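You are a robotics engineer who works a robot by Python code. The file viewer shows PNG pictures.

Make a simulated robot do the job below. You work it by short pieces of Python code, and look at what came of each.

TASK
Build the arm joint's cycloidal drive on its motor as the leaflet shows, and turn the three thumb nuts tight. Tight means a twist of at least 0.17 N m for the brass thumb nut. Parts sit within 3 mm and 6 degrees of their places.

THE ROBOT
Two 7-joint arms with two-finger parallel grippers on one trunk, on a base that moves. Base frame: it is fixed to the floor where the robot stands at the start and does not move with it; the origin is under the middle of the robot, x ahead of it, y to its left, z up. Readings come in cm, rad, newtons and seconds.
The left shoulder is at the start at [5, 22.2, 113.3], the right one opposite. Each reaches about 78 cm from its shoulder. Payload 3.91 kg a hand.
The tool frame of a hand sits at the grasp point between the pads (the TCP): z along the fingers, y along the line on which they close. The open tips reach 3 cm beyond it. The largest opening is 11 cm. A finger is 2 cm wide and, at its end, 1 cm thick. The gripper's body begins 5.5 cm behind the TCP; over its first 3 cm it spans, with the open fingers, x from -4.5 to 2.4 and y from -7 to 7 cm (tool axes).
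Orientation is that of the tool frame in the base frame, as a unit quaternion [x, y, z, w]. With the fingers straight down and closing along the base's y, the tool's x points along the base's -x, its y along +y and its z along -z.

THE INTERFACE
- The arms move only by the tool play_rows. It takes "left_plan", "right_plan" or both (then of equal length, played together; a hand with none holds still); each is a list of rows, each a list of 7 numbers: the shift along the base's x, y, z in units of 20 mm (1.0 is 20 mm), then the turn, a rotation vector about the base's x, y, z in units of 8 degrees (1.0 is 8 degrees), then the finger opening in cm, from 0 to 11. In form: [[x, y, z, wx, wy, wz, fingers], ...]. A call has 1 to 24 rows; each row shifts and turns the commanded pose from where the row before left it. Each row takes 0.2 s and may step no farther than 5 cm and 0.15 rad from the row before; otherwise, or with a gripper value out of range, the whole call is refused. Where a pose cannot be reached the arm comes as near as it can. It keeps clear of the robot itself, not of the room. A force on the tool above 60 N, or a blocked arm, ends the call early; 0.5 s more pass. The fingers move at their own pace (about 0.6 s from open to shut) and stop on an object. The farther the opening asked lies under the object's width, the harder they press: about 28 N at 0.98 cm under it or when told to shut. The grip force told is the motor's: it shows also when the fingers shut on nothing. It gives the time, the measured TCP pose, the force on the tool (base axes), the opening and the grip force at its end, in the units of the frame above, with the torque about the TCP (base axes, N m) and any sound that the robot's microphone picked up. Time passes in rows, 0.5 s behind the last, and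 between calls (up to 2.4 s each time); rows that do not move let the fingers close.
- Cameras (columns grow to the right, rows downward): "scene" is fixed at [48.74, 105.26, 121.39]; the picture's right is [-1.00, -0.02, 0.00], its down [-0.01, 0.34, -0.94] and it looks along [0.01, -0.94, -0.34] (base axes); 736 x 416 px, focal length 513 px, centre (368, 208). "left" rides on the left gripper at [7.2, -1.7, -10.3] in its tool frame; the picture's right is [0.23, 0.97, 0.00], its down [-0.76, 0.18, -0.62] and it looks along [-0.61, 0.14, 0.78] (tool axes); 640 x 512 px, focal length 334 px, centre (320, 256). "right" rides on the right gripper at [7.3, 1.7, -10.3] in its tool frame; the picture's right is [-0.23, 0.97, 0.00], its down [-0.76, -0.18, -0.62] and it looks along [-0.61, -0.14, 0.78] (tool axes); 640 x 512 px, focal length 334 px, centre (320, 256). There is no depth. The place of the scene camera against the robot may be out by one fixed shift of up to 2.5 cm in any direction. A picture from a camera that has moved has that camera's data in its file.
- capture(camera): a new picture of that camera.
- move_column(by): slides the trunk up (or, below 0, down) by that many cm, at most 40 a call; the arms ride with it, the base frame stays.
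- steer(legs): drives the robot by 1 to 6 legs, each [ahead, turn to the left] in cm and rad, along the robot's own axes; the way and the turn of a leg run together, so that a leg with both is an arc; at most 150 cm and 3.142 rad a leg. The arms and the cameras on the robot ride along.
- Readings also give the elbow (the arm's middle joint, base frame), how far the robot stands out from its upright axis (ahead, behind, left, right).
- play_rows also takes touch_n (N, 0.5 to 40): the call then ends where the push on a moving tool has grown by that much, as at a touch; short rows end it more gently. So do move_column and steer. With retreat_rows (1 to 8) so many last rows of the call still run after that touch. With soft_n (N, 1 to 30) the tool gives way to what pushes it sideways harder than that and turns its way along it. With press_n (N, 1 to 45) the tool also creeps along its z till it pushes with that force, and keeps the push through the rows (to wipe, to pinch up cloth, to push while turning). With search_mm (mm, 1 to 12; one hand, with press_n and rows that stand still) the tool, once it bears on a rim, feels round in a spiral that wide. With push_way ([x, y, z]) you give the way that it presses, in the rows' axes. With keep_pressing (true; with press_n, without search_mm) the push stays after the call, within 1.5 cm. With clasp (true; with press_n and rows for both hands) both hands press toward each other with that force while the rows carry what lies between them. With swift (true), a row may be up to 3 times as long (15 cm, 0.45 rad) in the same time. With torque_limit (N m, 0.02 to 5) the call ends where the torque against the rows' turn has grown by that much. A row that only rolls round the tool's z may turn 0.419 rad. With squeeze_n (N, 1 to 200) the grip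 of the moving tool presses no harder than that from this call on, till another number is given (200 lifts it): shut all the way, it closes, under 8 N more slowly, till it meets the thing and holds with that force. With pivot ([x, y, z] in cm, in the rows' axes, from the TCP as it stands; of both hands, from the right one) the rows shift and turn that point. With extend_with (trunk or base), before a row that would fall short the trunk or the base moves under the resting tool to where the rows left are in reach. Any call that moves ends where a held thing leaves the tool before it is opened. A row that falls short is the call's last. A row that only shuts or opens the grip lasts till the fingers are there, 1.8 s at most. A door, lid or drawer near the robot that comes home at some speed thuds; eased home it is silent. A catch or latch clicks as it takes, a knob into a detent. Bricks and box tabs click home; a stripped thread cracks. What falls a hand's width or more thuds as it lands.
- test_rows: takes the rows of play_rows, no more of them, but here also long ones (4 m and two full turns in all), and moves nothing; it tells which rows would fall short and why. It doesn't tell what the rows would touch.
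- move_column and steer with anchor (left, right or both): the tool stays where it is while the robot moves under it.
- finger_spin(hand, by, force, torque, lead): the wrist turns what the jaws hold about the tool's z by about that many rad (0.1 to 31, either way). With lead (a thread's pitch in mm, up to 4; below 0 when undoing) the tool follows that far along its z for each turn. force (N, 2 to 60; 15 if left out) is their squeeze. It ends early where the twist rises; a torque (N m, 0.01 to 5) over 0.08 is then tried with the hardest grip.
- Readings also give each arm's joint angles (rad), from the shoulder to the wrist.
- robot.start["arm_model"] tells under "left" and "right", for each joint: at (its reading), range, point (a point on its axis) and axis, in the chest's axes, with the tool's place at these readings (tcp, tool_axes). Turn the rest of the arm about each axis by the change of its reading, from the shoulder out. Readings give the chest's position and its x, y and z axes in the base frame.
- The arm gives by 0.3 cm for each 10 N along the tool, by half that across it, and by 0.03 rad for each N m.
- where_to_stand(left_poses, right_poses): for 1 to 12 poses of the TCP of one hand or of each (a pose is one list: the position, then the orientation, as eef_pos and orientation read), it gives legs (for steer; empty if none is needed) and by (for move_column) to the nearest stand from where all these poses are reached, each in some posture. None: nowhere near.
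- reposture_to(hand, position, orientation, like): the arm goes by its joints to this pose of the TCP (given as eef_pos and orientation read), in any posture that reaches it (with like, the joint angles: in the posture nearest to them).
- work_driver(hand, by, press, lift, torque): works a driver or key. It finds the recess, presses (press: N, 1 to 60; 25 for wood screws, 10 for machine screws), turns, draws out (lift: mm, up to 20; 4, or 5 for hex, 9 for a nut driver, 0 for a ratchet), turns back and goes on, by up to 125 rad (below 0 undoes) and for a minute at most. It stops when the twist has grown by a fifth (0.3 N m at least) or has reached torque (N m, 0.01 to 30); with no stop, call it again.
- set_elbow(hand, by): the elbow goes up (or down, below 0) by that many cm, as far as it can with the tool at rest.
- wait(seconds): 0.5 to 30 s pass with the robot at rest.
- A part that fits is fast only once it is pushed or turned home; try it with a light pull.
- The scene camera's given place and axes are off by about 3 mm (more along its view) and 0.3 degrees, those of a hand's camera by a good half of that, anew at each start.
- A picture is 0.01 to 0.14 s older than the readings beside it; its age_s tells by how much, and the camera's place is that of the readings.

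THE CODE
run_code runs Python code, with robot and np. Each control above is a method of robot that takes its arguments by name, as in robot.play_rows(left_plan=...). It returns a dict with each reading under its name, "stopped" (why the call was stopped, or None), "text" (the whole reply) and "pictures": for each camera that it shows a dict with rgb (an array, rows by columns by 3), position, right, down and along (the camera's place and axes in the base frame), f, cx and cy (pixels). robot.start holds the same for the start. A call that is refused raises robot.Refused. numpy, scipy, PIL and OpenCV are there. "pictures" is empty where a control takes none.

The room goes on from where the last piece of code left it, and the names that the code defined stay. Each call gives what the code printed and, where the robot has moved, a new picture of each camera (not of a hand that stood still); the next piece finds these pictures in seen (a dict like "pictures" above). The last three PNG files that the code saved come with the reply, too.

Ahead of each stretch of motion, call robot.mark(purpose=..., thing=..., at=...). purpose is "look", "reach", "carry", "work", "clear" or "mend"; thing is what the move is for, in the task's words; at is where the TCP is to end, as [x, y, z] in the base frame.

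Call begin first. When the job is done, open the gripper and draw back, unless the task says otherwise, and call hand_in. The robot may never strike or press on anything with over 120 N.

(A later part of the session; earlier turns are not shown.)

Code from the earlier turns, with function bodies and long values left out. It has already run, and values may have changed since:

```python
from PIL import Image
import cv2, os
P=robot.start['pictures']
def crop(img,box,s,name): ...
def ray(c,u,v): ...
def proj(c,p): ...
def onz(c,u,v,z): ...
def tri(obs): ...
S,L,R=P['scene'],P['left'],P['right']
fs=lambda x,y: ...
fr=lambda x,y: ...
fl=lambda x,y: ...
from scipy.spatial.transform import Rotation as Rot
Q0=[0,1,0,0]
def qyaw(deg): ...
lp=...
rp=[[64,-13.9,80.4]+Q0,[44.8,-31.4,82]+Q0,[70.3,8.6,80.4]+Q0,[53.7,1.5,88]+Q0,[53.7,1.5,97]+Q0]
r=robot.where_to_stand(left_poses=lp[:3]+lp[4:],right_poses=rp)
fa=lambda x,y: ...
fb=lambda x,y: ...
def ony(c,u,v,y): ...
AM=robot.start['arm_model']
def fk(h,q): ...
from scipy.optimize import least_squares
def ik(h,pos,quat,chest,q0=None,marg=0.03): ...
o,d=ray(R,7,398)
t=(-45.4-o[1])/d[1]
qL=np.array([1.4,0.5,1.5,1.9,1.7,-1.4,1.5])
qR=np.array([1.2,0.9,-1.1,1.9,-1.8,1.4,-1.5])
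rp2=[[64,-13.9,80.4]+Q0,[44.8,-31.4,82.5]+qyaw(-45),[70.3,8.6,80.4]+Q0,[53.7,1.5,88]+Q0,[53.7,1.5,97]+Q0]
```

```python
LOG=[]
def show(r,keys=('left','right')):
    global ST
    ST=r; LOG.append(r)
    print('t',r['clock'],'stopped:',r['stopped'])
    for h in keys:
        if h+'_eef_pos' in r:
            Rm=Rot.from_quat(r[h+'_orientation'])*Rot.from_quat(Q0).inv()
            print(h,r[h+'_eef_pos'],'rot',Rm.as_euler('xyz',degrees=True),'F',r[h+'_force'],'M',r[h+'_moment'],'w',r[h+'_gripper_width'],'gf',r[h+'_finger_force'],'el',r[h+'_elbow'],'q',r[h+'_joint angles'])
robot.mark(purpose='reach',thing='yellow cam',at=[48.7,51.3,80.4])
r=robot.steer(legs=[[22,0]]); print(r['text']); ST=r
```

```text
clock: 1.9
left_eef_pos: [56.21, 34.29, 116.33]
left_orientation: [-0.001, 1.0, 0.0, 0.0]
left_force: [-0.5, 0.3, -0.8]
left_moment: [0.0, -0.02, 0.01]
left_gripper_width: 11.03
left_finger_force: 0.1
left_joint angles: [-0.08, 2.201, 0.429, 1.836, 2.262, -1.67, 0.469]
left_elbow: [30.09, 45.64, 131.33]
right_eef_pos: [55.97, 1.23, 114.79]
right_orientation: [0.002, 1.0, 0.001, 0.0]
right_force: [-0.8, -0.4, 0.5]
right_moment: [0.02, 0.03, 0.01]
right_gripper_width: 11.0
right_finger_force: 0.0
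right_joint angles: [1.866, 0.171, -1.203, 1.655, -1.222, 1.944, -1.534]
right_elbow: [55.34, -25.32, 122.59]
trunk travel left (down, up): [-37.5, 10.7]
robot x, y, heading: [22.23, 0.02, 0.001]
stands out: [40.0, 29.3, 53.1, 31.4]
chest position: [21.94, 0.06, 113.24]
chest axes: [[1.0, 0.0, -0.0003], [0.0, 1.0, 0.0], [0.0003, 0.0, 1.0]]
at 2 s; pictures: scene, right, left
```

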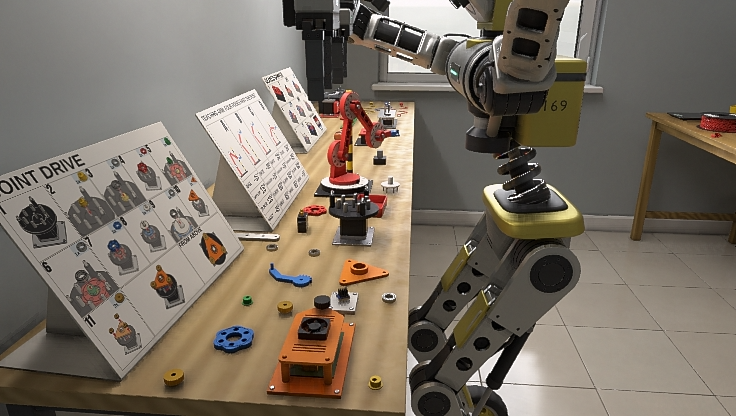

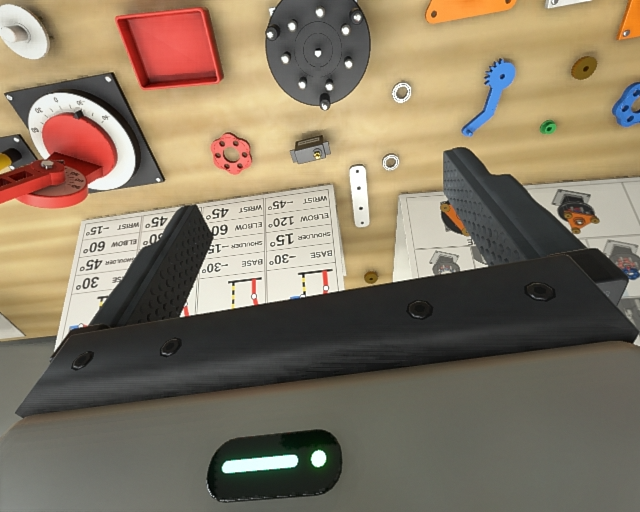

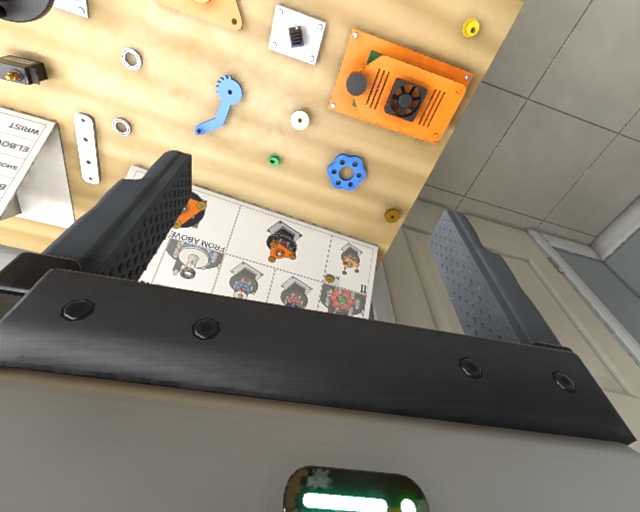

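```python
P1=dict(seen); R1,L1=P1['right'],P1['left']
print('nut3',onz(R1,371,277,78.0))
for u,v in [(333,184),(343,275),(399,194),(393,280),(358,166),(362,226)]: print((u,v),onz(R1,u,v,77.2))
crop(R1['rgb'],(250,0,430,120),7,'a.png')
crop(R1['rgb'],(300,150,460,300),7,'b.png')
im=Image.fromarray(L1['rgb']).crop((120,150,400,330)).rotate(180); im.resize((1400,900),Image.LANCZOS).save('c.png')
```

```text
nut3 [92.33  2.58 78.  ]
(333, 184) [72.18 -0.54 77.2 ]
(343, 275) [91.31 -2.6  77.2 ]
(399, 194) [76.33  9.39 77.2 ]
(393, 280) [94.84  6.64 77.2 ]
(358, 166) [70.15  3.76 77.2 ]
(362, 226) [81.01  2.68 77.2 ]
at 2 s; pictures: a.png, b.png, c.png
```

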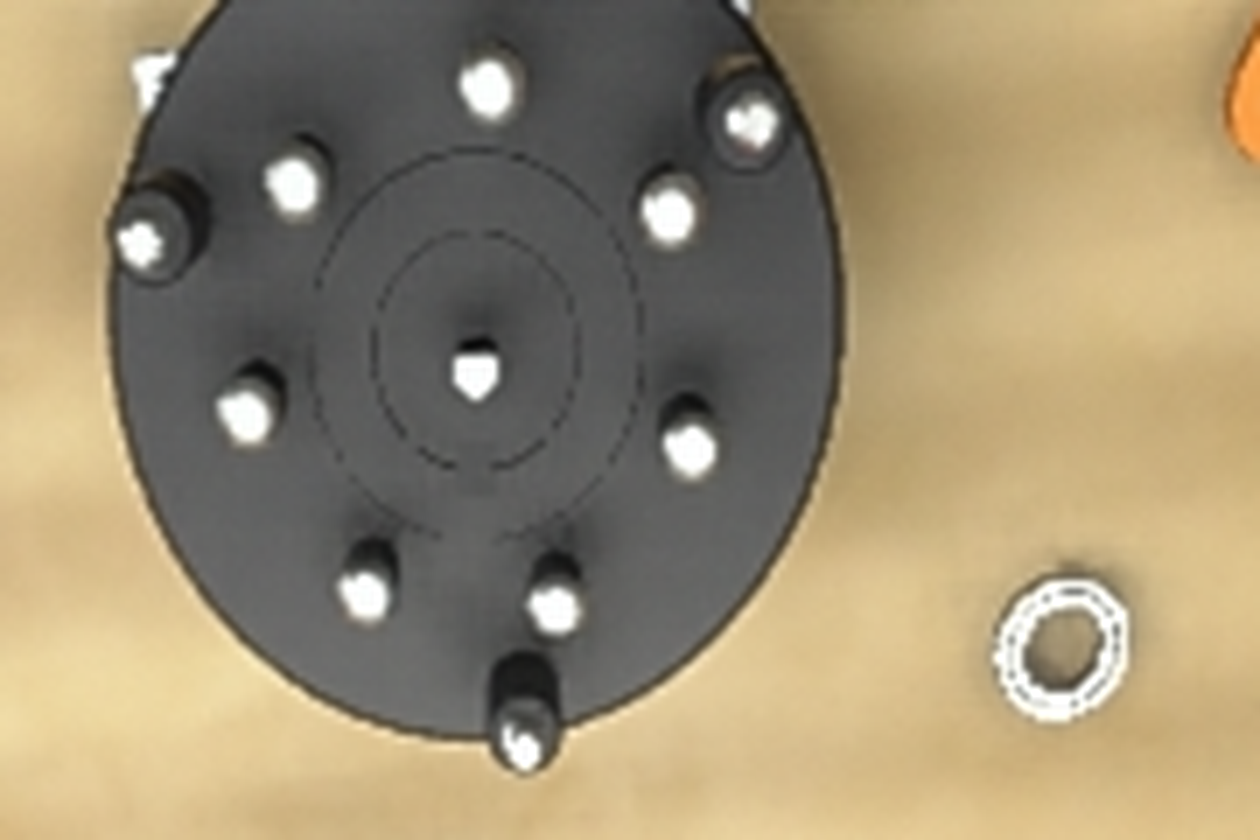

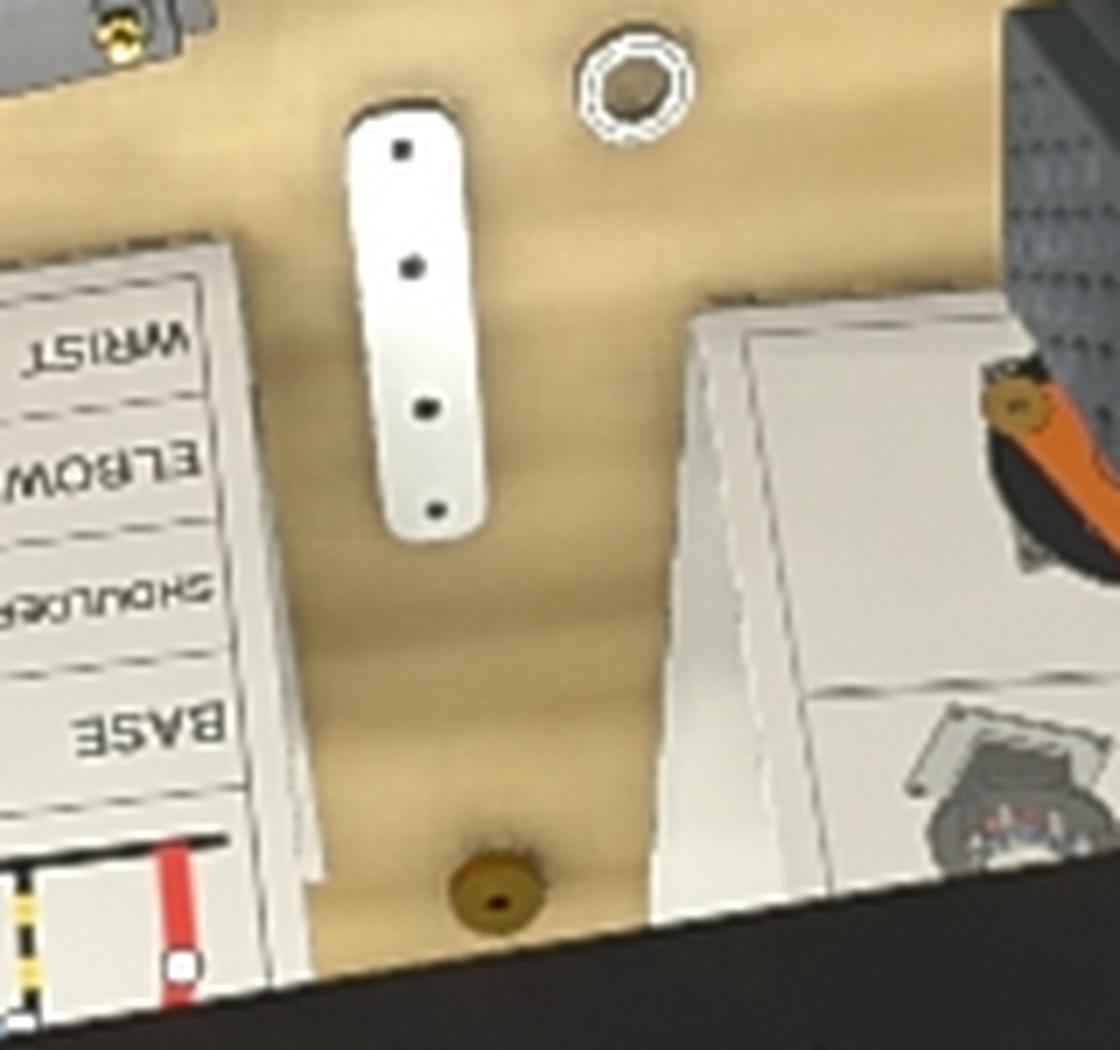

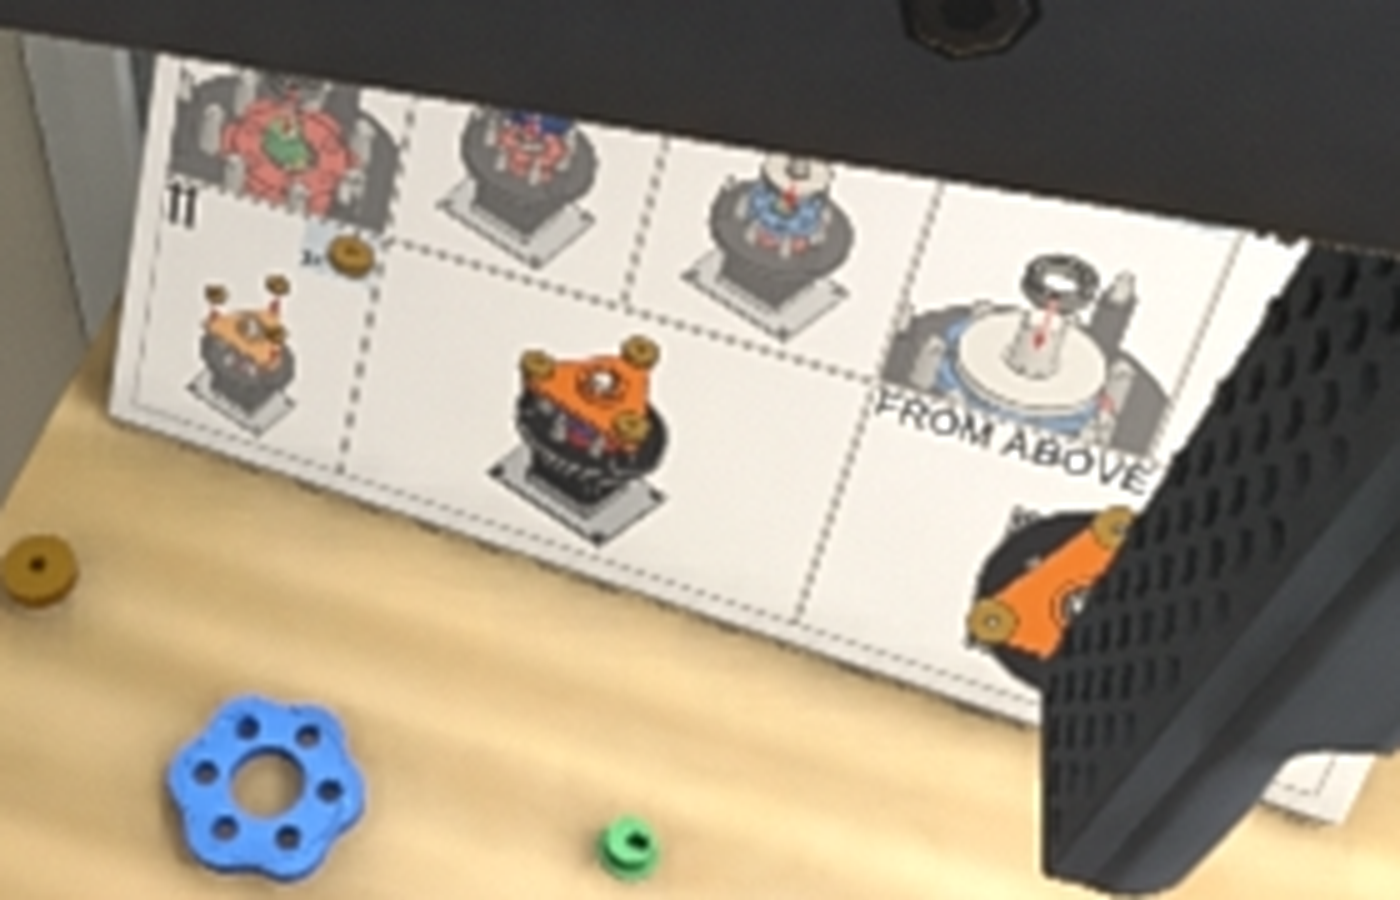

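```python
for st,PP in ((robot.start,P),(ST,P1)):
    for h in ('left','right'):
        Rm=Rot.from_quat(st[h+'_orientation']).as_matrix(); c=PP[h]
        print(h,c['position'],Rm.T@(c['position']-np.array(st[h+'_eef_pos'])),np.round(Rm.T@c['along'],4).tolist(),np.round(Rm.T@c['right'],4).tolist(), fk(h,st[h+'_joint angles'])[0]+st['chest position']-np.array(st[h+'_eef_pos']))
from scipy.spatial.transform import Slerp
from scipy.interpolate import PchipInterpolator
def RY(yaw,pitch=0,roll=0): return Rot.from_euler('xyz',[roll,pitch,yaw],degrees=True)*Rot.from_quat(Q0)
CMD={h:dict(p=np.array(ST[h+'_eef_pos']),R=Rot.from_quat(ST[h+'_orientation']),g=11.0) for h in ('left','right')}
def sync(h):
    CMD[h]['p']=np.array(ST[h+'_eef_pos']); CMD[h]['R']=Rot.from_quat(ST[h+'_orientation'])
def plan(h,wps,n=None,v=3.5,w=0.12):
    """wps: list of (pos,R or None,g or None); smooth path with eased ends"""
    c=CMD[h]; ps=[c['p']];Rs=[c['R']];gs=[c['g']]
    for p,Rr,g in wps:
        ps.append(np.array(p,float) if p is not None else ps[-1]);Rs.append(Rr if Rr is not None else Rs[-1]);gs.append(g if g is not None else gs[-1])
    d=[max(np.linalg.norm(ps[i+1]-ps[i])/v,(Rs[i+1]*Rs[i].inv()).magnitude()/w,1e-3) for i in range(len(ps)-1)]
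    s=np.r_[0,np.cumsum(d)]
    if n is None: n=max(1,int(np.ceil(s[-1]+(1.0 if s[-1]>1.5 else 0))))
    wt=np.ones(n)
    if n>=4: wt[0]=0.6; wt[-1]=0.4
    u=np.cumsum(wt)/wt.sum()*s[-1]; u[-1]=s[-1]
    pp=PchipInterpolator(s,np.array(ps))(u) if len(ps)>2 else ps[0]+np.outer(u/s[-1],ps[1]-ps[0])
    RR=Slerp(s,Rot.concatenate(Rs))(u); gg=np.interp(u,s,gs)
    rows=[];p0=c['p'];R0=c['R']
    for i in range(n):
        rows.append([*((pp[i]-p0)/2.0),*((RR[i]*R0.inv()).as_rotvec(degrees=True)/8.0),float(gg[i])]); p0=pp[i];R0=RR[i]
    return [[float(x) for x in r] for r in rows]
def apply(h,rows):
    c=CMD[h]
    for r in rows:
        c['p']=c['p']+2*np.array(r[:3]); c['R']=Rot.from_rotvec(np.array(r[3:6])*8,degrees=True)*c['R']; c['g']=r[6]
def play(left=None,right=None,**kw):
    a={}
    if left is not None and right is not None:
        n=max(len(left),len(right))
        left=left+[[0]*6+[left[-1][6]]]*(n-len(left)); right=right+[[0]*6+[right[-1][6]]]*(n-len(right))
    if left is not None: a['left_plan']=left
    if right is not None: a['right_plan']=right
    r=robot.play_rows(**a,**kw)
    hs=[h for h in ('left','right') if h+'_plan' in a]
    show(r,hs)
    for h in hs:
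        apply(h,a[h+'_plan'])
        if r['stopped'] or kw.get('press_n') or kw.get('soft_n'): sync(h)
    ex=[l for l in r['text'].split('\n') if not any(l.startswith(k) for k in ('clock','left_','right_','trunk','robot x','stands','chest'))]
    if ex: print(ex)
    return r
lr=plan('left',[([49.5,51.3,88],RY(0),4)])
rr=plan('right',[([57,2.5,94],RY(0),5)])
print(robot.test_rows(left_plan=lr)['text'])
print(robot.test_rows(right_plan=rr))
lr2=plan('left',[([49.5,51.3,88],RY(0),4),([48.7,51.3,80.4],None,None),([48.7,45,95],None,None),([53.7,1.5,95],None,None),([53.7,1.5,88],None,None)],n=24)
print(robot.test_rows(left_plan=lr2)['text'])
```

```text
left [ 27.28  32.58 126.73] [  7.16  -1.6  -10.35] [-0.6073, 0.1417, 0.7817] [0.2259, 0.9742, -0.0011] [0.02 0.11 0.1 ]
right [ 26.81   2.93 125.12] [  7.34   1.86 -10.5 ] [-0.6084, -0.1414, 0.7809] [-0.2252, 0.9743, 0.0008] [0.03 0.11 0.19]
left [ 49.14  32.66 126.81] [  7.07  -1.62 -10.48] [-0.6071, 0.1412, 0.7819] [0.2273, 0.9739, 0.0007] [0.18 0.1  0.04]
right [ 48.67   2.87 125.21] [  7.31   1.63 -10.42] [-0.6056, -0.1412, 0.7831] [-0.2258, 0.9742, 0.001] [ 0.09 -0.   -0.1 ]
every row is in reach
{'stopped': None, 'text': 'every row is in reach', 'every row is in reach': '', 'pictures': {}}
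left hand would fall short: row 19, 20, 21, 22, 23, 24 (row 19: the arm would meet the other arm; short by 1.1 cm and 0.0 rad; another posture of the arm reaches the last pose; with extend_with the robot looks for a place from which the rows are in reach)
at 2 s; pictures: scene
```

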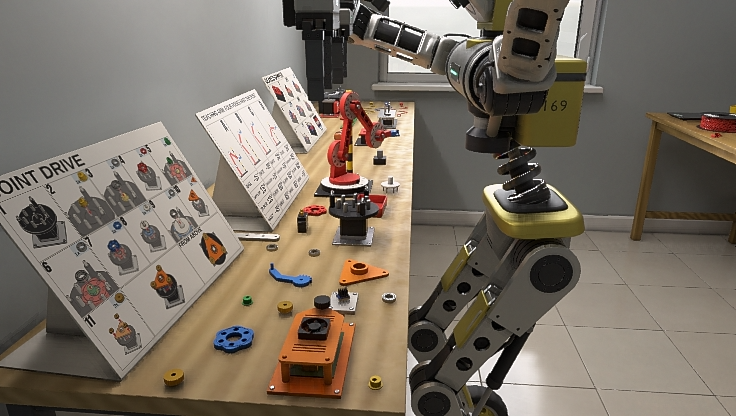

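```python
def swivel(h,q):
    pts=fk(h,q)[2]; s,e,w=pts[1],pts[3],pts[5]; a=(w-s)/np.linalg.norm(w-s); u=np.array([0,0,1.])-a[2]*a; u/=np.linalg.norm(u)
    o=np.cross(a,u)*(1 if h=='right' else -1); return np.degrees(np.arctan2((e-s)@u,(e-s)@o))
def iks(h,pos,Rr,sw,q0=None,chest=None):
    m=AM[h]; q0=np.array(ST[h+'_joint angles'] if q0 is None else q0); rg=np.array(m['range']); chest=np.array(ST['chest position'] if chest is None else chest)
    Rt=Rr.as_matrix()
    def f(q):
        p,Rm,_=fk(h,q); return np.r_[p+chest-pos,20*Rot.from_matrix(Rm@Rt.T).as_rotvec(),0.02*(swivel(h,q)-sw)]
    s=least_squares(f,np.clip(q0,rg[:,0]+.04,rg[:,1]-.04),bounds=(rg[:,0]+.03,rg[:,1]-.03))
    return s.x,round(np.linalg.norm(s.fun[:6]),2),fk(h,s.x)[2][3]+chest,round(swivel(h,s.x),1)
print(swivel('right',ST['right_joint angles']),swivel('left',ST['left_joint angles']))
for p,y in [([57,2.5,94],0),([61.3,11,80.4],0),([53.7,1.5,88],0),([64,-13.9,80.4],0),([44.8,-31.4,82.5],-45)]:
    print(p,iks('right',np.array(p),RY(y),35))
qlike=iks('right',np.array([57,2.5,94]),RY(0),35)[0]
robot.mark(purpose='reach',thing='first bearing (passing over the motor shaft)',at=[57,2.5,94])
r=robot.reposture_to(hand='right',position=[57,2.5,94],orientation=Q0,like=[float(x) for x in qlike]); show(r)
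CMD['right'].update(p=np.array([57,2.5,94.]),R=RY(0))
robot.mark(purpose='reach',thing='yellow cam',at=[49.5,51.3,86])
r=play(left=plan('left',[([49.5,51.3,86],RY(0),4)]))
```

```text
-3.984678058926568 21.11950116958929
[57, 2.5, 94] (array([ 2.03,  0.1 , -2.04,  1.83, -1.18,  1.09, -1.62]), np.float64(0.0), array([ 54.01, -23.24, 125.72]), np.float64(35.0))
[61.3, 11, 80.4] (array([ 1.67, -0.27, -2.2 ,  1.26, -1.23,  0.99, -1.75]), np.float64(0.0), array([ 55.18, -12.66, 114.75]), np.float64(35.0))
[53.7, 1.5, 88] (array([ 1.94,  0.07, -2.12,  1.95, -1.37,  0.97, -1.43]), np.float64(0.0), array([ 55.12, -22.47, 123.02]), np.float64(35.0))
[64, -13.9, 80.4] (array([ 1.78,  0.46, -2.33,  1.76, -1.48,  0.88, -1.94]), np.float64(0.0), array([ 53.99, -33.99, 117.55]), np.float64(35.0))
[44.8, -31.4, 82.5] (array([-0.56,  1.9 , -0.16,  2.46, -2.01,  0.9 , -1.24]), np.float64(0.0), array([ 33.59, -50.42, 120.09]), np.float64(35.0))
t 3.9 stopped: None
left [56.24, 34.29, 116.35] rot [-0.   -0.11  0.11] F [0.2, 0.6, -0.5] M [-0.04, -0.03, 0.01] w 11.03 gf 0.1 el [29.98, 45.6, 131.61] q [-0.08, 2.201, 0.429, 1.834, 2.264, -1.67, 0.468]
right [57.14, 2.47, 94.02] rot [-0.    0.11 -0.23] F [0.5, 0.4, -0.1] M [0.03, 0.01, 0.02] w 11.0 gf 0.0 el [54.49, -23.73, 124.83] q [2.002, 0.108, -2.007, 1.826, -1.211, 1.119, -1.602]
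t 6.8 stopped: None
left [49.68, 51.31, 86.09] rot [-0.23  0.23 -0.12] F [-0.1, -0.4, -0.4] M [-0.03, 0.02, -0.02] w 3.99 gf 0.1 el [25.36, 51.11, 120.13] q [0.438, 1.857, -0.965, 1.874, 1.693, -1.018, 0.072]
["left joints allow a turn about the tool's z of: [2.967, -2.967]"]
at 7 s; pictures: scene, right, left
```

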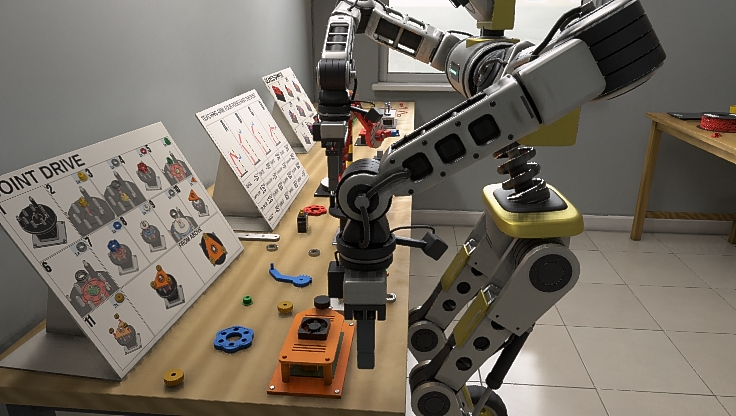

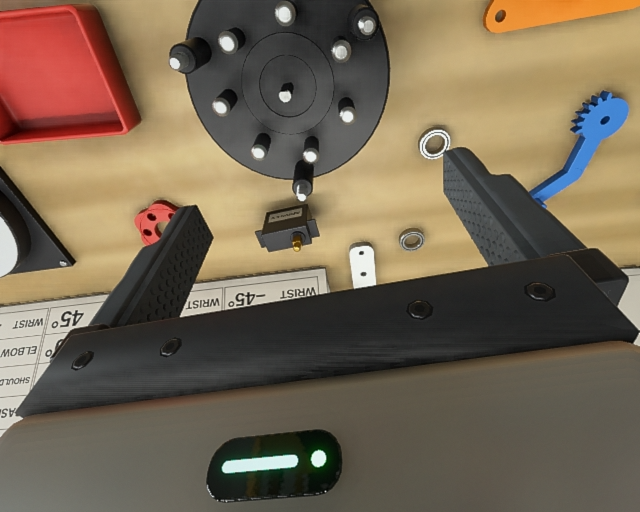

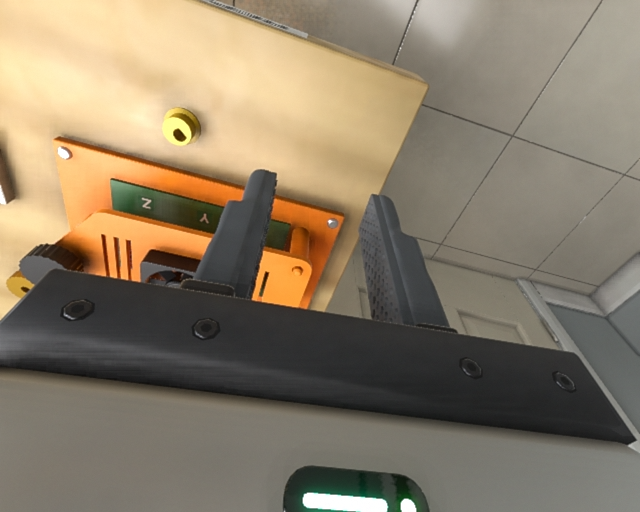

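```python
P2=dict(seen); R2,L2,S2=P2['right'],P2['left'],P2['scene']
print(L2['position'],L2['age_s'],onz(L2,181,129,78.5),onz(L1,471,30,78.5))
print('screws',onz(L2,64,152,77.8),onz(L2,332,222,77.8),onz(L1,355,35,77.8),onz(L1,469,77,77.8))
print(LOG[-1]['text'])
a=np.hstack([P1['scene']['rgb'][250:416,250:430],S2['rgb'][250:416,250:430]])
crop(a,(0,0,360,166),4,'a.png')
crop(L2['rgb'],(150,97,210,157),16,'b.png')
crop(R2['rgb'],(160,0,400,210),6,'c.png')
```

```text
[42.54 49.74 96.51] 0.099 [49.73 43.84 78.5 ] [48.63 51.17 78.5 ]
screws [52.84 37.03 77.8 ] [54.01 53.19 77.8 ] [52.36 37.81 77.8 ] [53.35 53.76 77.8 ]
clock: 6.8
left_eef_pos: [49.68, 51.31, 86.09]
left_orientation: [0.001, 1.0, -0.002, -0.002]
left_force: [-0.1, -0.4, -0.4]
left_moment: [-0.03, 0.02, -0.02]
left_gripper_width: 3.99
left_finger_force: 0.1
left_joint angles: [0.438, 1.857, -0.965, 1.874, 1.693, -1.018, 0.072]
left_elbow: [25.36, 51.11, 120.13]
right_eef_pos: [57.16, 2.47, 94.06]
right_orientation: [0.002, 1.0, 0.0, 0.0]
right_force: [-0.2, -0.1, -0.1]
right_moment: [0.0, 0.03, -0.01]
right_gripper_width: 11.0
right_finger_force: 0.0
right_joint angles: [1.998, 0.108, -2.009, 1.826, -1.216, 1.117, -1.6]
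right_elbow: [54.5, -23.55, 125.21]
left joints allow a turn about the tool's z of: [2.967, -2.967]
trunk travel left (down, up): [-37.5, 10.7]
robot x, y, heading: [21.88, -0.17, 0.003]
stands out: [40.0, 29.3, 57.3, 29.9]
chest position: [21.99, -0.08, 113.38]
chest axes: [[1.0, 0.0, 0.0], [0.0, 1.0, 0.0], [0.0, 0.0, 1.0]]
at 7 s; pictures: a.png, b.png, c.png
```

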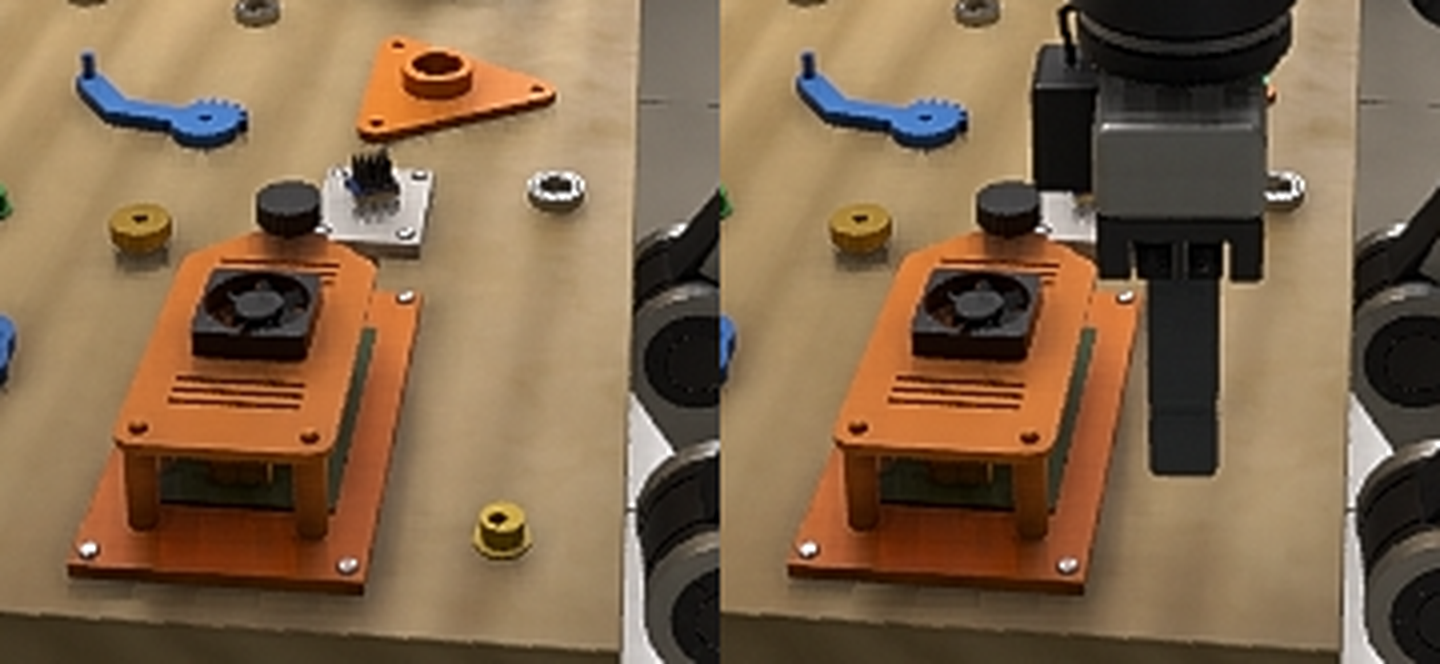

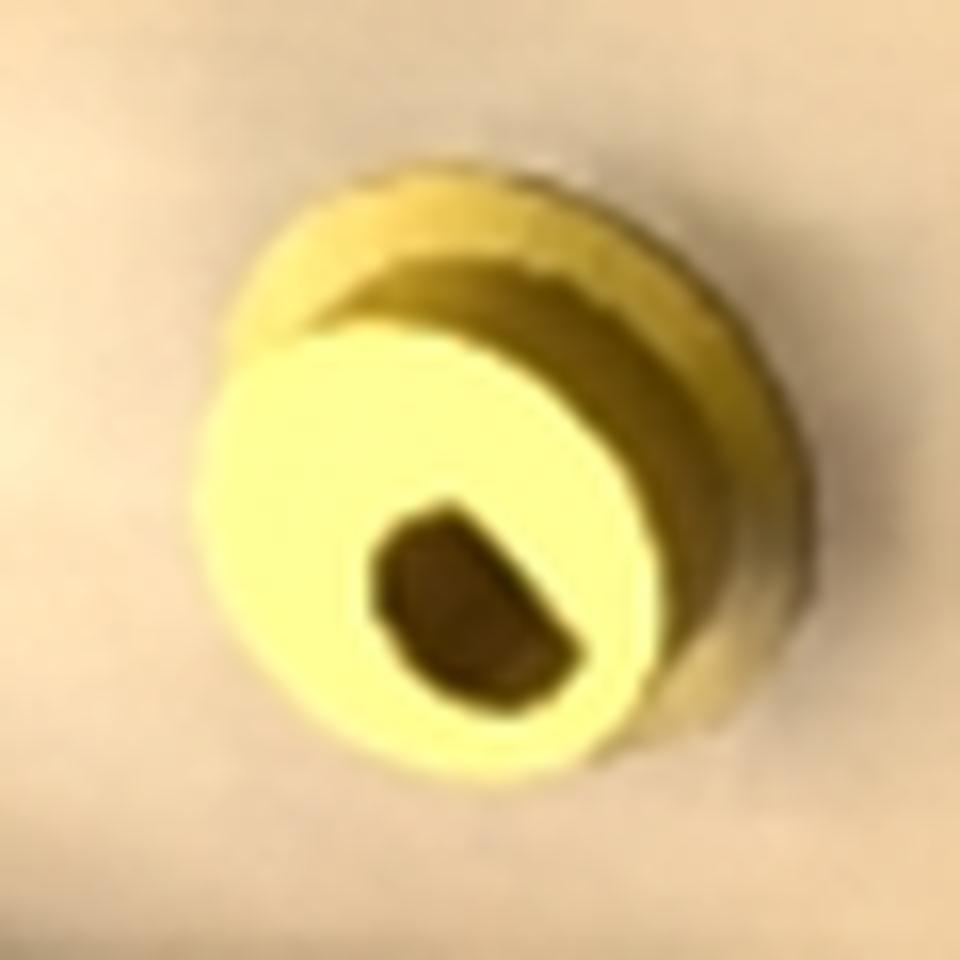

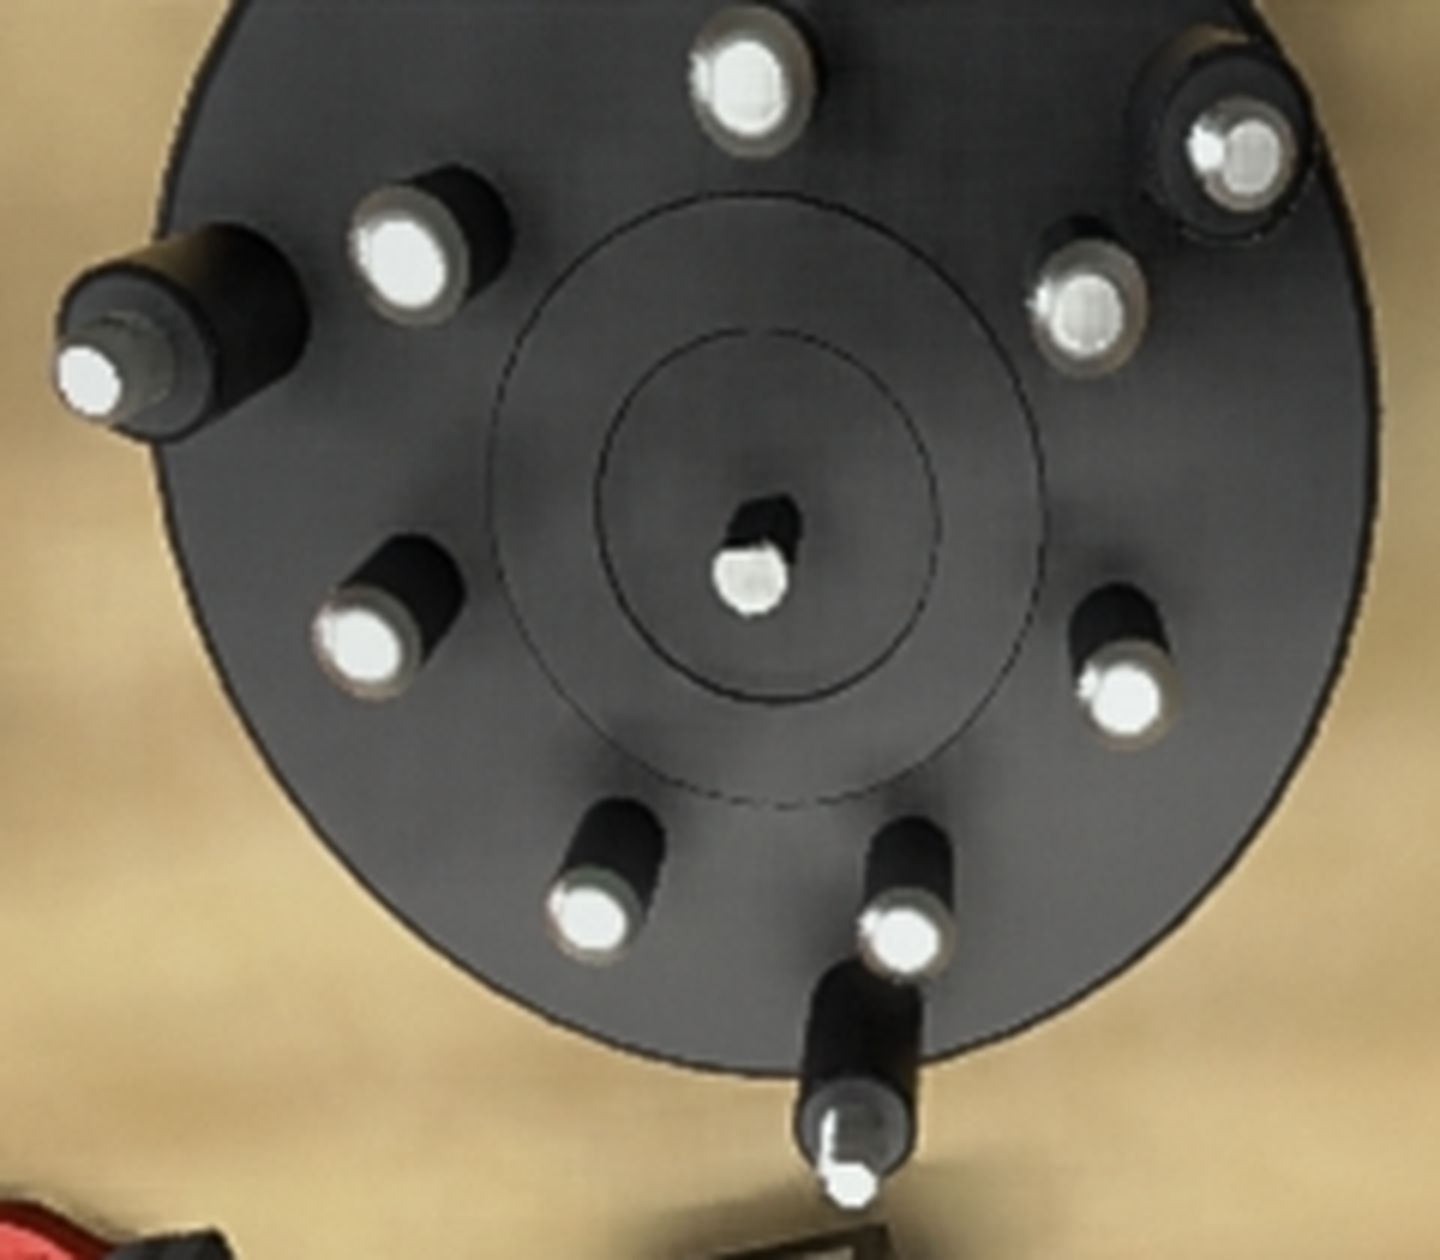

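```python
from scipy import ndimage as ndi
from PIL import ImageDraw
PICS={'L0':L,'R0':R,'L1':L1,'R1':R1,'L2':L2,'R2':R2}
def blob(c,u,v,rad,kind):
    """centroid of the bright/dark blob nearest to u,v (pixel-index coordinates)"""
    s=6; g=c['rgb'].astype(np.float32).mean(2)
    for it in range(2):
        n=int(rad*2*s)+1
        xs=u+(np.arange(n)-n//2)/s; ys=v+(np.arange(n)-n//2)/s
        X,Y=np.meshgrid(xs,ys); w=cv2.remap(g,X.astype(np.float32),Y.astype(np.float32),cv2.INTER_CUBIC)
        if kind=='d': w=-w
        rr=np.hypot(X-u,Y-v); ins=rr<rad
        pk=np.where(rr<rad*0.6,w,-1e9); i=np.unravel_index(pk.argmax(),w.shape)
        bg=np.median(w[(rr>rad*0.75)&ins]); th=(w[i]+bg)/2 if kind=='d' else w[i]-0.35*(w[i]-bg)
        lab,_=ndi.label((w>th)&ins); m=lab==lab[i]
        u,v=X[m].mean(),Y[m].mean()
    return u,v
def sheet(items,name,half=10,s=7,cols=10):
    W=2*half*s; rows=(len(items)+cols-1)//cols; im=Image.new('RGB',(W*cols,W*rows))
    for i,(lab,c,u,v) in enumerate(items):
        X,Y=np.meshgrid(u+(np.arange(W)-W/2+.5)/s,v+(np.arange(W)-W/2+.5)/s)
        t=Image.fromarray(cv2.remap(c['rgb'],X.astype(np.float32),Y.astype(np.float32),cv2.INTER_CUBIC)); d=ImageDraw.Draw(t)
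        d.line([W/2-5,W/2,W/2+5,W/2],fill=(255,0,255));d.line([W/2,W/2-5,W/2,W/2+5],fill=(255,0,255)); d.text((2,2),lab,fill=(0,255,0))
        im.paste(t,((i%cols)*W,(i//cols)*W))
    im.save(name)
f2=lambda x,y:(160+x/6-.5,y/6-.5); f1=lambda x,y:(250+x/7-.5,y/7-.5); f0=lambda x,y:(90+x/2.8-.5,90+y/2.8-.5); g0=lambda x,y:(x/3.2-.5,90+y/3.2-.5)
raw={
'p0':('b',{'R2':f2(750,85),'R1':f1(488,90),'R0':f0(747,333),'L0':g0(130,197)}),
'p1':('b',{'R2':f2(1090,312),'R1':f1(668,215),'R0':f0(796,358)}),
'p2':('b',{'R2':f2(1125,700),'R1':f1(690,447),'R0':f0(800,406),'L0':g0(214,318)}),
'p3':('b',{'R2':f2(905,938),'R1':f1(554,607),'R0':f0(758,440),'L0':g0(163,342)}),
'p4':('b',{'R2':f2(593,918),'R1':f1(366,597),'R0':f0(704,437),'L0':g0(86,309)}),
'p5':('b',{'R2':f2(363,647),'R1':f1(247,415),'R0':f0(673,400),'L0':g0(36,246)}),
'p6':('b',{'R2':f2(405,262),'R1':f1(294,187),'R0':f0(692,353),'L0':g0(54,192)}),
'sh':('b',{'R2':f2(750,577),'R1':f1(476,375),'R0':f0(739,393),'L0':g0(127,268)}),
's0':('b',{'R2':f2(1250,153),'R1':f1(752,122)}),
's1':('b',{'R2':f2(852,1184),'R1':f1(524,750)}),
's2':('b',{'R2':f2(89,380),'R1':f1(142,243)}),
'covA':('d',{'R0':f0(1063,127),'L0':g0(647,144)}),
'covB':('d',{'R0':f0(971,266),'R1':(434.5,14),'R2':(500,15.5)}),
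'covC':('d',{'L0':g0(718,306),'L1':(233.5,21)}),
'lever':('d',{'L0':g0(710,437),'L1':(229,91),'R1':(502,76),'R2':(604.5,120)}),
'n1':('d',{'L0':g0(885,494),'L1':(299.5,120.5),'R1':(585,68)}),
'n2':('d',{'L0':g0(1133,686),'L1':(392,216)}),
'st1':('d',{'R0':f0(801,526),'R1':(357,171),'L1':(83,122),'R2':(362,252)}),
'st2':('d',{'R1':(358.5,188),'L1':(86,140),'R2':(364,276)}),
'st3':('d',{'R1':(360.5,208),'L1':(89,163)}),
'cs1':('b',{'L0':g0(1010,332),'L1':(355,35),'L2':(64,152),'R0':f0(1427,150)}),
'cs2':('b',{'L0':g0(1290,410),'L1':(469,77),'L2':(332,222)}),
}
OBS={};items=[]
for k,(kind,o) in raw.items():
    for pn,(u,v) in o.items():
        rad=9 if pn in('R2','L2') else 5
        u2,v2=blob(PICS[pn],u,v,rad,kind); OBS[(k,pn)]=(u2,v2); items.append((k+' '+pn,PICS[pn],u2,v2))
sheet(items,'a.png')
for k in raw:
    o=[(PICS[pn],u+.5,v+.5) for (kk,pn),(u,v) in OBS.items() if kk==k]; print(k,*tri(o))
```

```text
p0 [50.25  2.54 86.72] [array([2.1, 1.5]), array([0.4, 0.7]), array([0.1, 0.1]), array([-1.3, -1.3])]
p1 [52.07  4.57 86.91] [array([1.9, 0.5]), array([-0.5, -0.4]), array([-0.3,  0. ])]
p2 [55.06  4.43 86.67] [array([2. , 1.9]), array([0.4, 0.8]), array([ 0. , -0.2]), array([-1.1, -1.5])]
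p3 [56.67  2.07 86.66] [array([1.6, 1.6]), array([0.4, 0.8]), array([ 0.1, -0.2]), array([-1.1, -1.4])]
p4 [55.82 -0.65 86.68] [array([1.5, 1.3]), array([0.5, 0.7]), array([ 0.1, -0.3]), array([-1.2, -1.1])]
p5 [53.15 -1.69 86.74] [array([1.7, 1.6]), array([0.6, 0.6]), array([ 0.1, -0. ]), array([-1.5, -1.4])]
p6 [50.68 -0.26 86.75] [array([1.8, 1.2]), array([0.5, 0.7]), array([ 0.1, -0. ]), array([-1.3, -1.2])]
sh [53.43  1.62 86.65] [array([1.7, 1.6]), array([0.4, 0.8]), array([ 0.2, -0.1]), array([-1.3, -1.3])]
s0 [51.82  6.25 80.73] [array([ 1.8, -1. ]), array([-1. ,  0.5])]
s1 [58.01  1.18 88.23] [array([0.4, 0.1]), array([-0.2, -0.1])]
s2 [50.68 -2.31 88.43] [array([-0.1, -0.1]), array([0. , 0.1])]
covA [47.24 19.76 78.04] [array([-0. ,  0.3]), array([ 0.1, -0.4])]
covB [53.62 14.98 78.59] [array([-0.3, -0.2]), array([-0.3,  0.1]), array([1.4, 0.2])]
covC [54.29 23.47 78.81] [array([-0., -0.]), array([0.1, 0. ])]
lever [62.24 23.35 78.39] [array([-0.1, -1.3]), array([-0.1, -0.3]), array([0.3, 0.9]), array([1. , 1.6])]
n1 [63.56 33.09 78.99] [array([ 0. , -1.1]), array([-0.5,  0. ]), array([1.3, 1.1])]
n2 [74.95 51.   79.69] [array([0.1, 0. ]), array([-0., -0.])]
st1 [70.59  3.52 78.36] [array([-0.2, -0.6]), array([0.2, 0.8]), array([-0.3, -0.7]), array([0.5, 0.7])]
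st2 [73.47  3.27 78.17] [array([0. , 0.8]), array([ 0.1, -0.9]), array([0.1, 0. ])]
st3 [77.07  3.04 78.2 ] [array([0.1, 0.6]), array([ 0.1, -0.7])]
cs1 [52.44 37.61 78.54] [array([-0.7, -0.8]), array([-1.4,  0.6]), array([ 2.5, -1. ]), array([2.1, 0.2])]
cs2 [53.33 52.91 79.01] [array([-0.1, -0.2]), array([-0.1, -0.3]), array([0.8, 1. ])]
at 7 s; pictures: a.png
```

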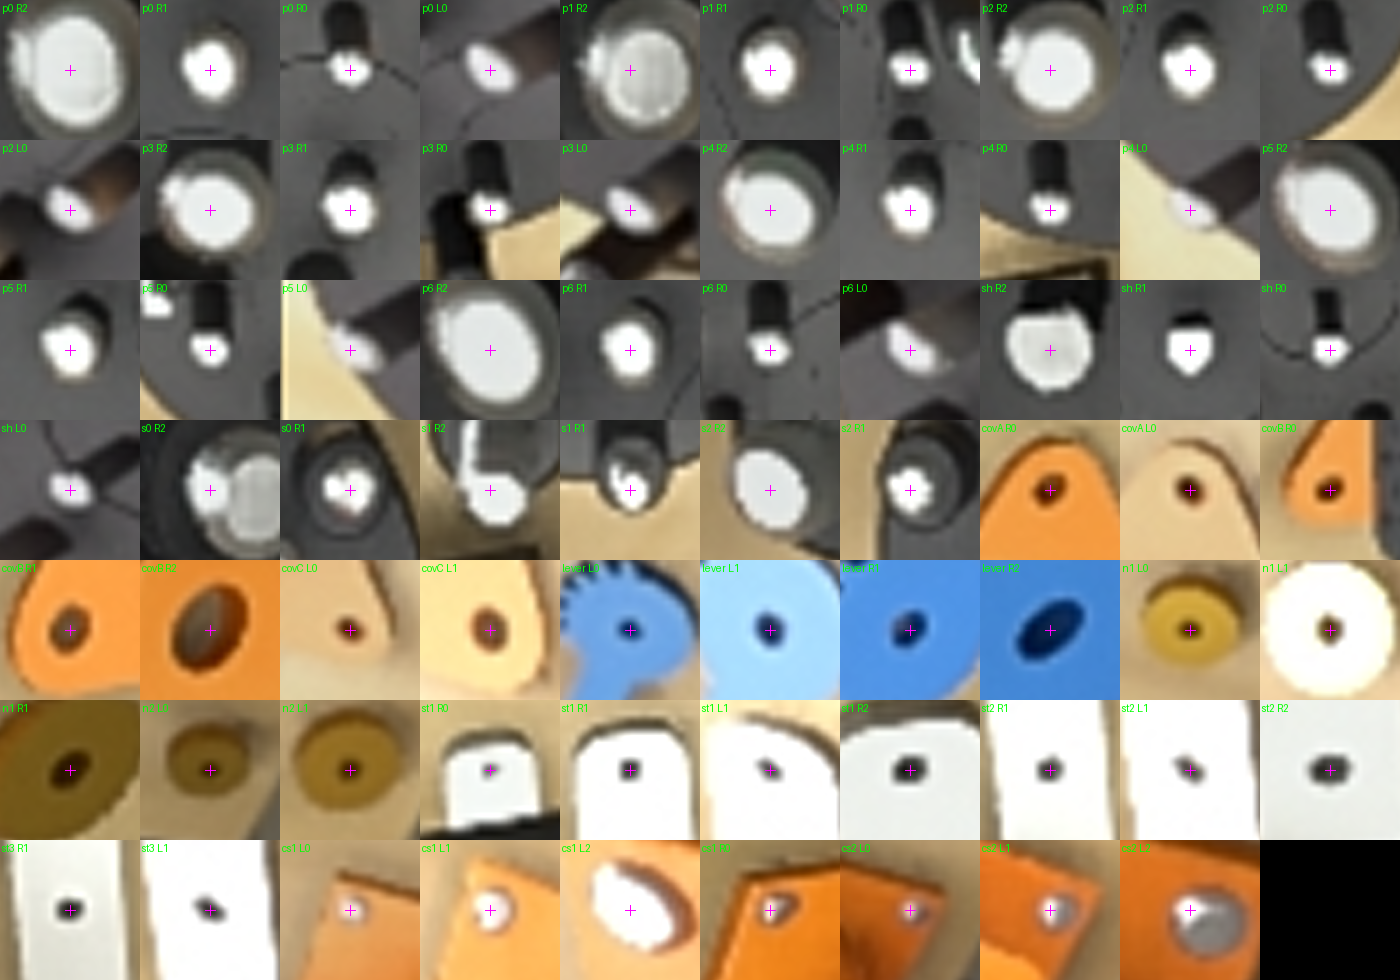

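```python
for k in [('s0','R2'),('s0','R1'),('cs1','L0'),('cs1','R0'),('cs2','L0'),('cs2','L1'),('cs2','L2'),('cs1','L1'),('cs1','L2')]: OBS.pop(k,None)
OBS[('cs1','L0')]=(315.3,193.6)
OBS.pop(('cs1','L0'))
def camM(c): 
    M=np.array([c['right'],c['down'],c['along']],float).T; U,_,V=np.linalg.svd(M); return U@V
def cproj(c,par,p):
    M=camM(c); pos=np.array(c['position'])+M@par[:3]; M=M@Rot.from_rotvec(par[3:6]).as_matrix()
    d=(np.asarray(p)-pos)@M; x=d[...,:2]/d[...,2:3]; x=x*(1+par[6]*(x**2).sum(-1,keepdims=True))
    return x*c['f']*(1+par[7])+np.array([c['cx']-.5,c['cy']-.5])
def BA(sig_k=0.05,sig_f=0.01,verbose=True,sig_pose=1e-4):
    names=sorted({k for k,_ in OBS}); pn=sorted({p for _,p in OBS})
    X0=np.array([tri([(PICS[p],u+.5,v+.5) for (kk,p),(u,v) in OBS.items() if kk==k])[0] for k in names])
    sg=np.array([.15,.15,.15,.003,.003,.003,sig_k,sig_f])
    def un(x): return {'L':x[:8]*sg,'R':x[8:16]*sg},x[16:16+3*len(names)].reshape(-1,3),x[16+3*len(names):].reshape(-1,6)
    def f(x):
        pr,X,E=un(x); res=[]
        for (k,p),uv in OBS.items():
            par=pr[p[0]].copy(); e=E[pn.index(p)]; par[:3]+=e[:3]*sig_pose; par[3:6]+=e[3:]*sig_pose/60
            res.append((cproj(PICS[p],par,X[names.index(k)])-uv)/0.25)
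        return np.r_[np.concatenate(res),x[:16],E.ravel()]
    s=least_squares(f,np.r_[np.zeros(16),X0.ravel(),np.zeros(6*len(pn))],loss='soft_l1',f_scale=2)
    pr,X,E=un(s.x); r=s.fun[:2*len(OBS)]*.25
    print('cost',round(s.cost,1),'rms',r.std().round(3),{k:np.round(v,4).tolist() for k,v in pr.items()})
    if verbose:
        for k,x in zip(names,X): print(k,x)
        for p,e in zip(pn,E): print(p,e[:3]*sig_pose,np.degrees(e[3:]*sig_pose/60))
    return pr,dict(zip(names,X))
_=BA(1e-6,1e-6,False); _=BA(0.05,0.01,False);_=BA(1e-6,1e-6,False,0.05); pr,X=BA(0.05,0.01,True,0.05)
# straightness of the bench edge in R0
g=R['rgb'].astype(float)[...,0]; pts=[]
for u in list(range(5,270,12))+list(range(410,560,12)):
    v0=int(174-(u/640)*(174-67)); col=ndi.gaussian_filter1d(g[v0-8:v0+9,u-1:u+2].mean(1),0.8,order=1); i=col.argmax()
    if 0<i<16: pts.append((u,v0-8+i+0.5*(col[i-1]-col[i+1])/(col[i-1]-2*col[i]+col[i+1])))
pts=np.array(pts); print(np.round(pts[:,1]-np.polyval(np.polyfit(pts[:,0],pts[:,1],1),pts[:,0]),1))
```

```text
cost 31.7 rms 0.182 {'L': [-0.1193, -0.056, 0.0558, 0.0051, -0.0018, -0.0009, 0.0, -0.0], 'R': [0.109, 0.0235, -0.1086, 0.001, -0.0023, -0.001, 0.0, 0.0]}
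cost 21.2 rms 0.14 {'L': [-0.1189, -0.0805, 0.0652, 0.0057, -0.0019, -0.0009, 0.0008, 0.0029], 'R': [0.1194, 0.0417, -0.1076, 0.0032, -0.0019, -0.0014, -0.0024, 0.0081]}
cost 13.4 rms 0.105 {'L': [-0.0646, -0.1053, 0.0762, 0.0021, -0.002, 0.0, 0.0, 0.0], 'R': [0.072, 0.0781, -0.1002, 0.0013, -0.0003, 0.0001, -0.0, 0.0]}
cost 12.3 rms 0.101 {'L': [-0.0689, -0.1141, 0.0301, 0.0017, -0.0017, -0.0005, 0.0007, 0.0012], 'R': [0.0925, 0.0821, -0.0551, 0.0011, -0.0005, 0.0005, -0.0062, 0.0024]}
covA [46.99 19.71 78.42]
covB [53.64 15.11 78.59]
covC [54.21 23.27 78.63]
lever [62.06 23.28 78.71]
n1 [63.33 32.94 79.25]
n2 [74.95 50.83 79.36]
p0 [50.22  2.58 86.74]
p1 [52.13  4.63 86.8 ]
p2 [55.04  4.47 86.71]
p3 [56.66  2.11 86.68]
p4 [55.82 -0.63 86.67]
p5 [53.15 -1.67 86.71]
p6 [50.66 -0.23 86.73]
s1 [58.09  1.26 88.28]
s2 [50.73 -2.26 88.36]
sh [53.41  1.66 86.65]
st1 [70.43  3.57 78.61]
st2 [73.25  3.35 78.56]
st3 [76.84  3.09 78.54]
L0 [ 0.   -0.01 -0.01] [ 0.01  0.   -0.01]
L1 [-0.01 -0.01  0.01] [ 0.   -0.01  0.  ]
R0 [-0.02 -0.04 -0.01] [ 0.03 -0.   -0.01]
R1 [-0.01  0.01  0.03] [-0.02  0.02 -0.03]
R2 [ 0.04  0.03 -0.02] [-0.01 -0.02  0.04]
[ 1.2  1.2  1.2 -4.9 -5.1 -5.   1.4  1.   1.1  1.1  1.   0.9  0.9  0.9  0.9  0.8  0.8  0.7  0.6  0.6  0.6  0.6  0.5  0.   0.   0.1 -0.1 -0.1 -0.2
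 -0.2 -0.4 -0.3 -0.4 -0.4 -0.5 -0.5]
at 7 s; pictures: none, as the robot has not moved
```

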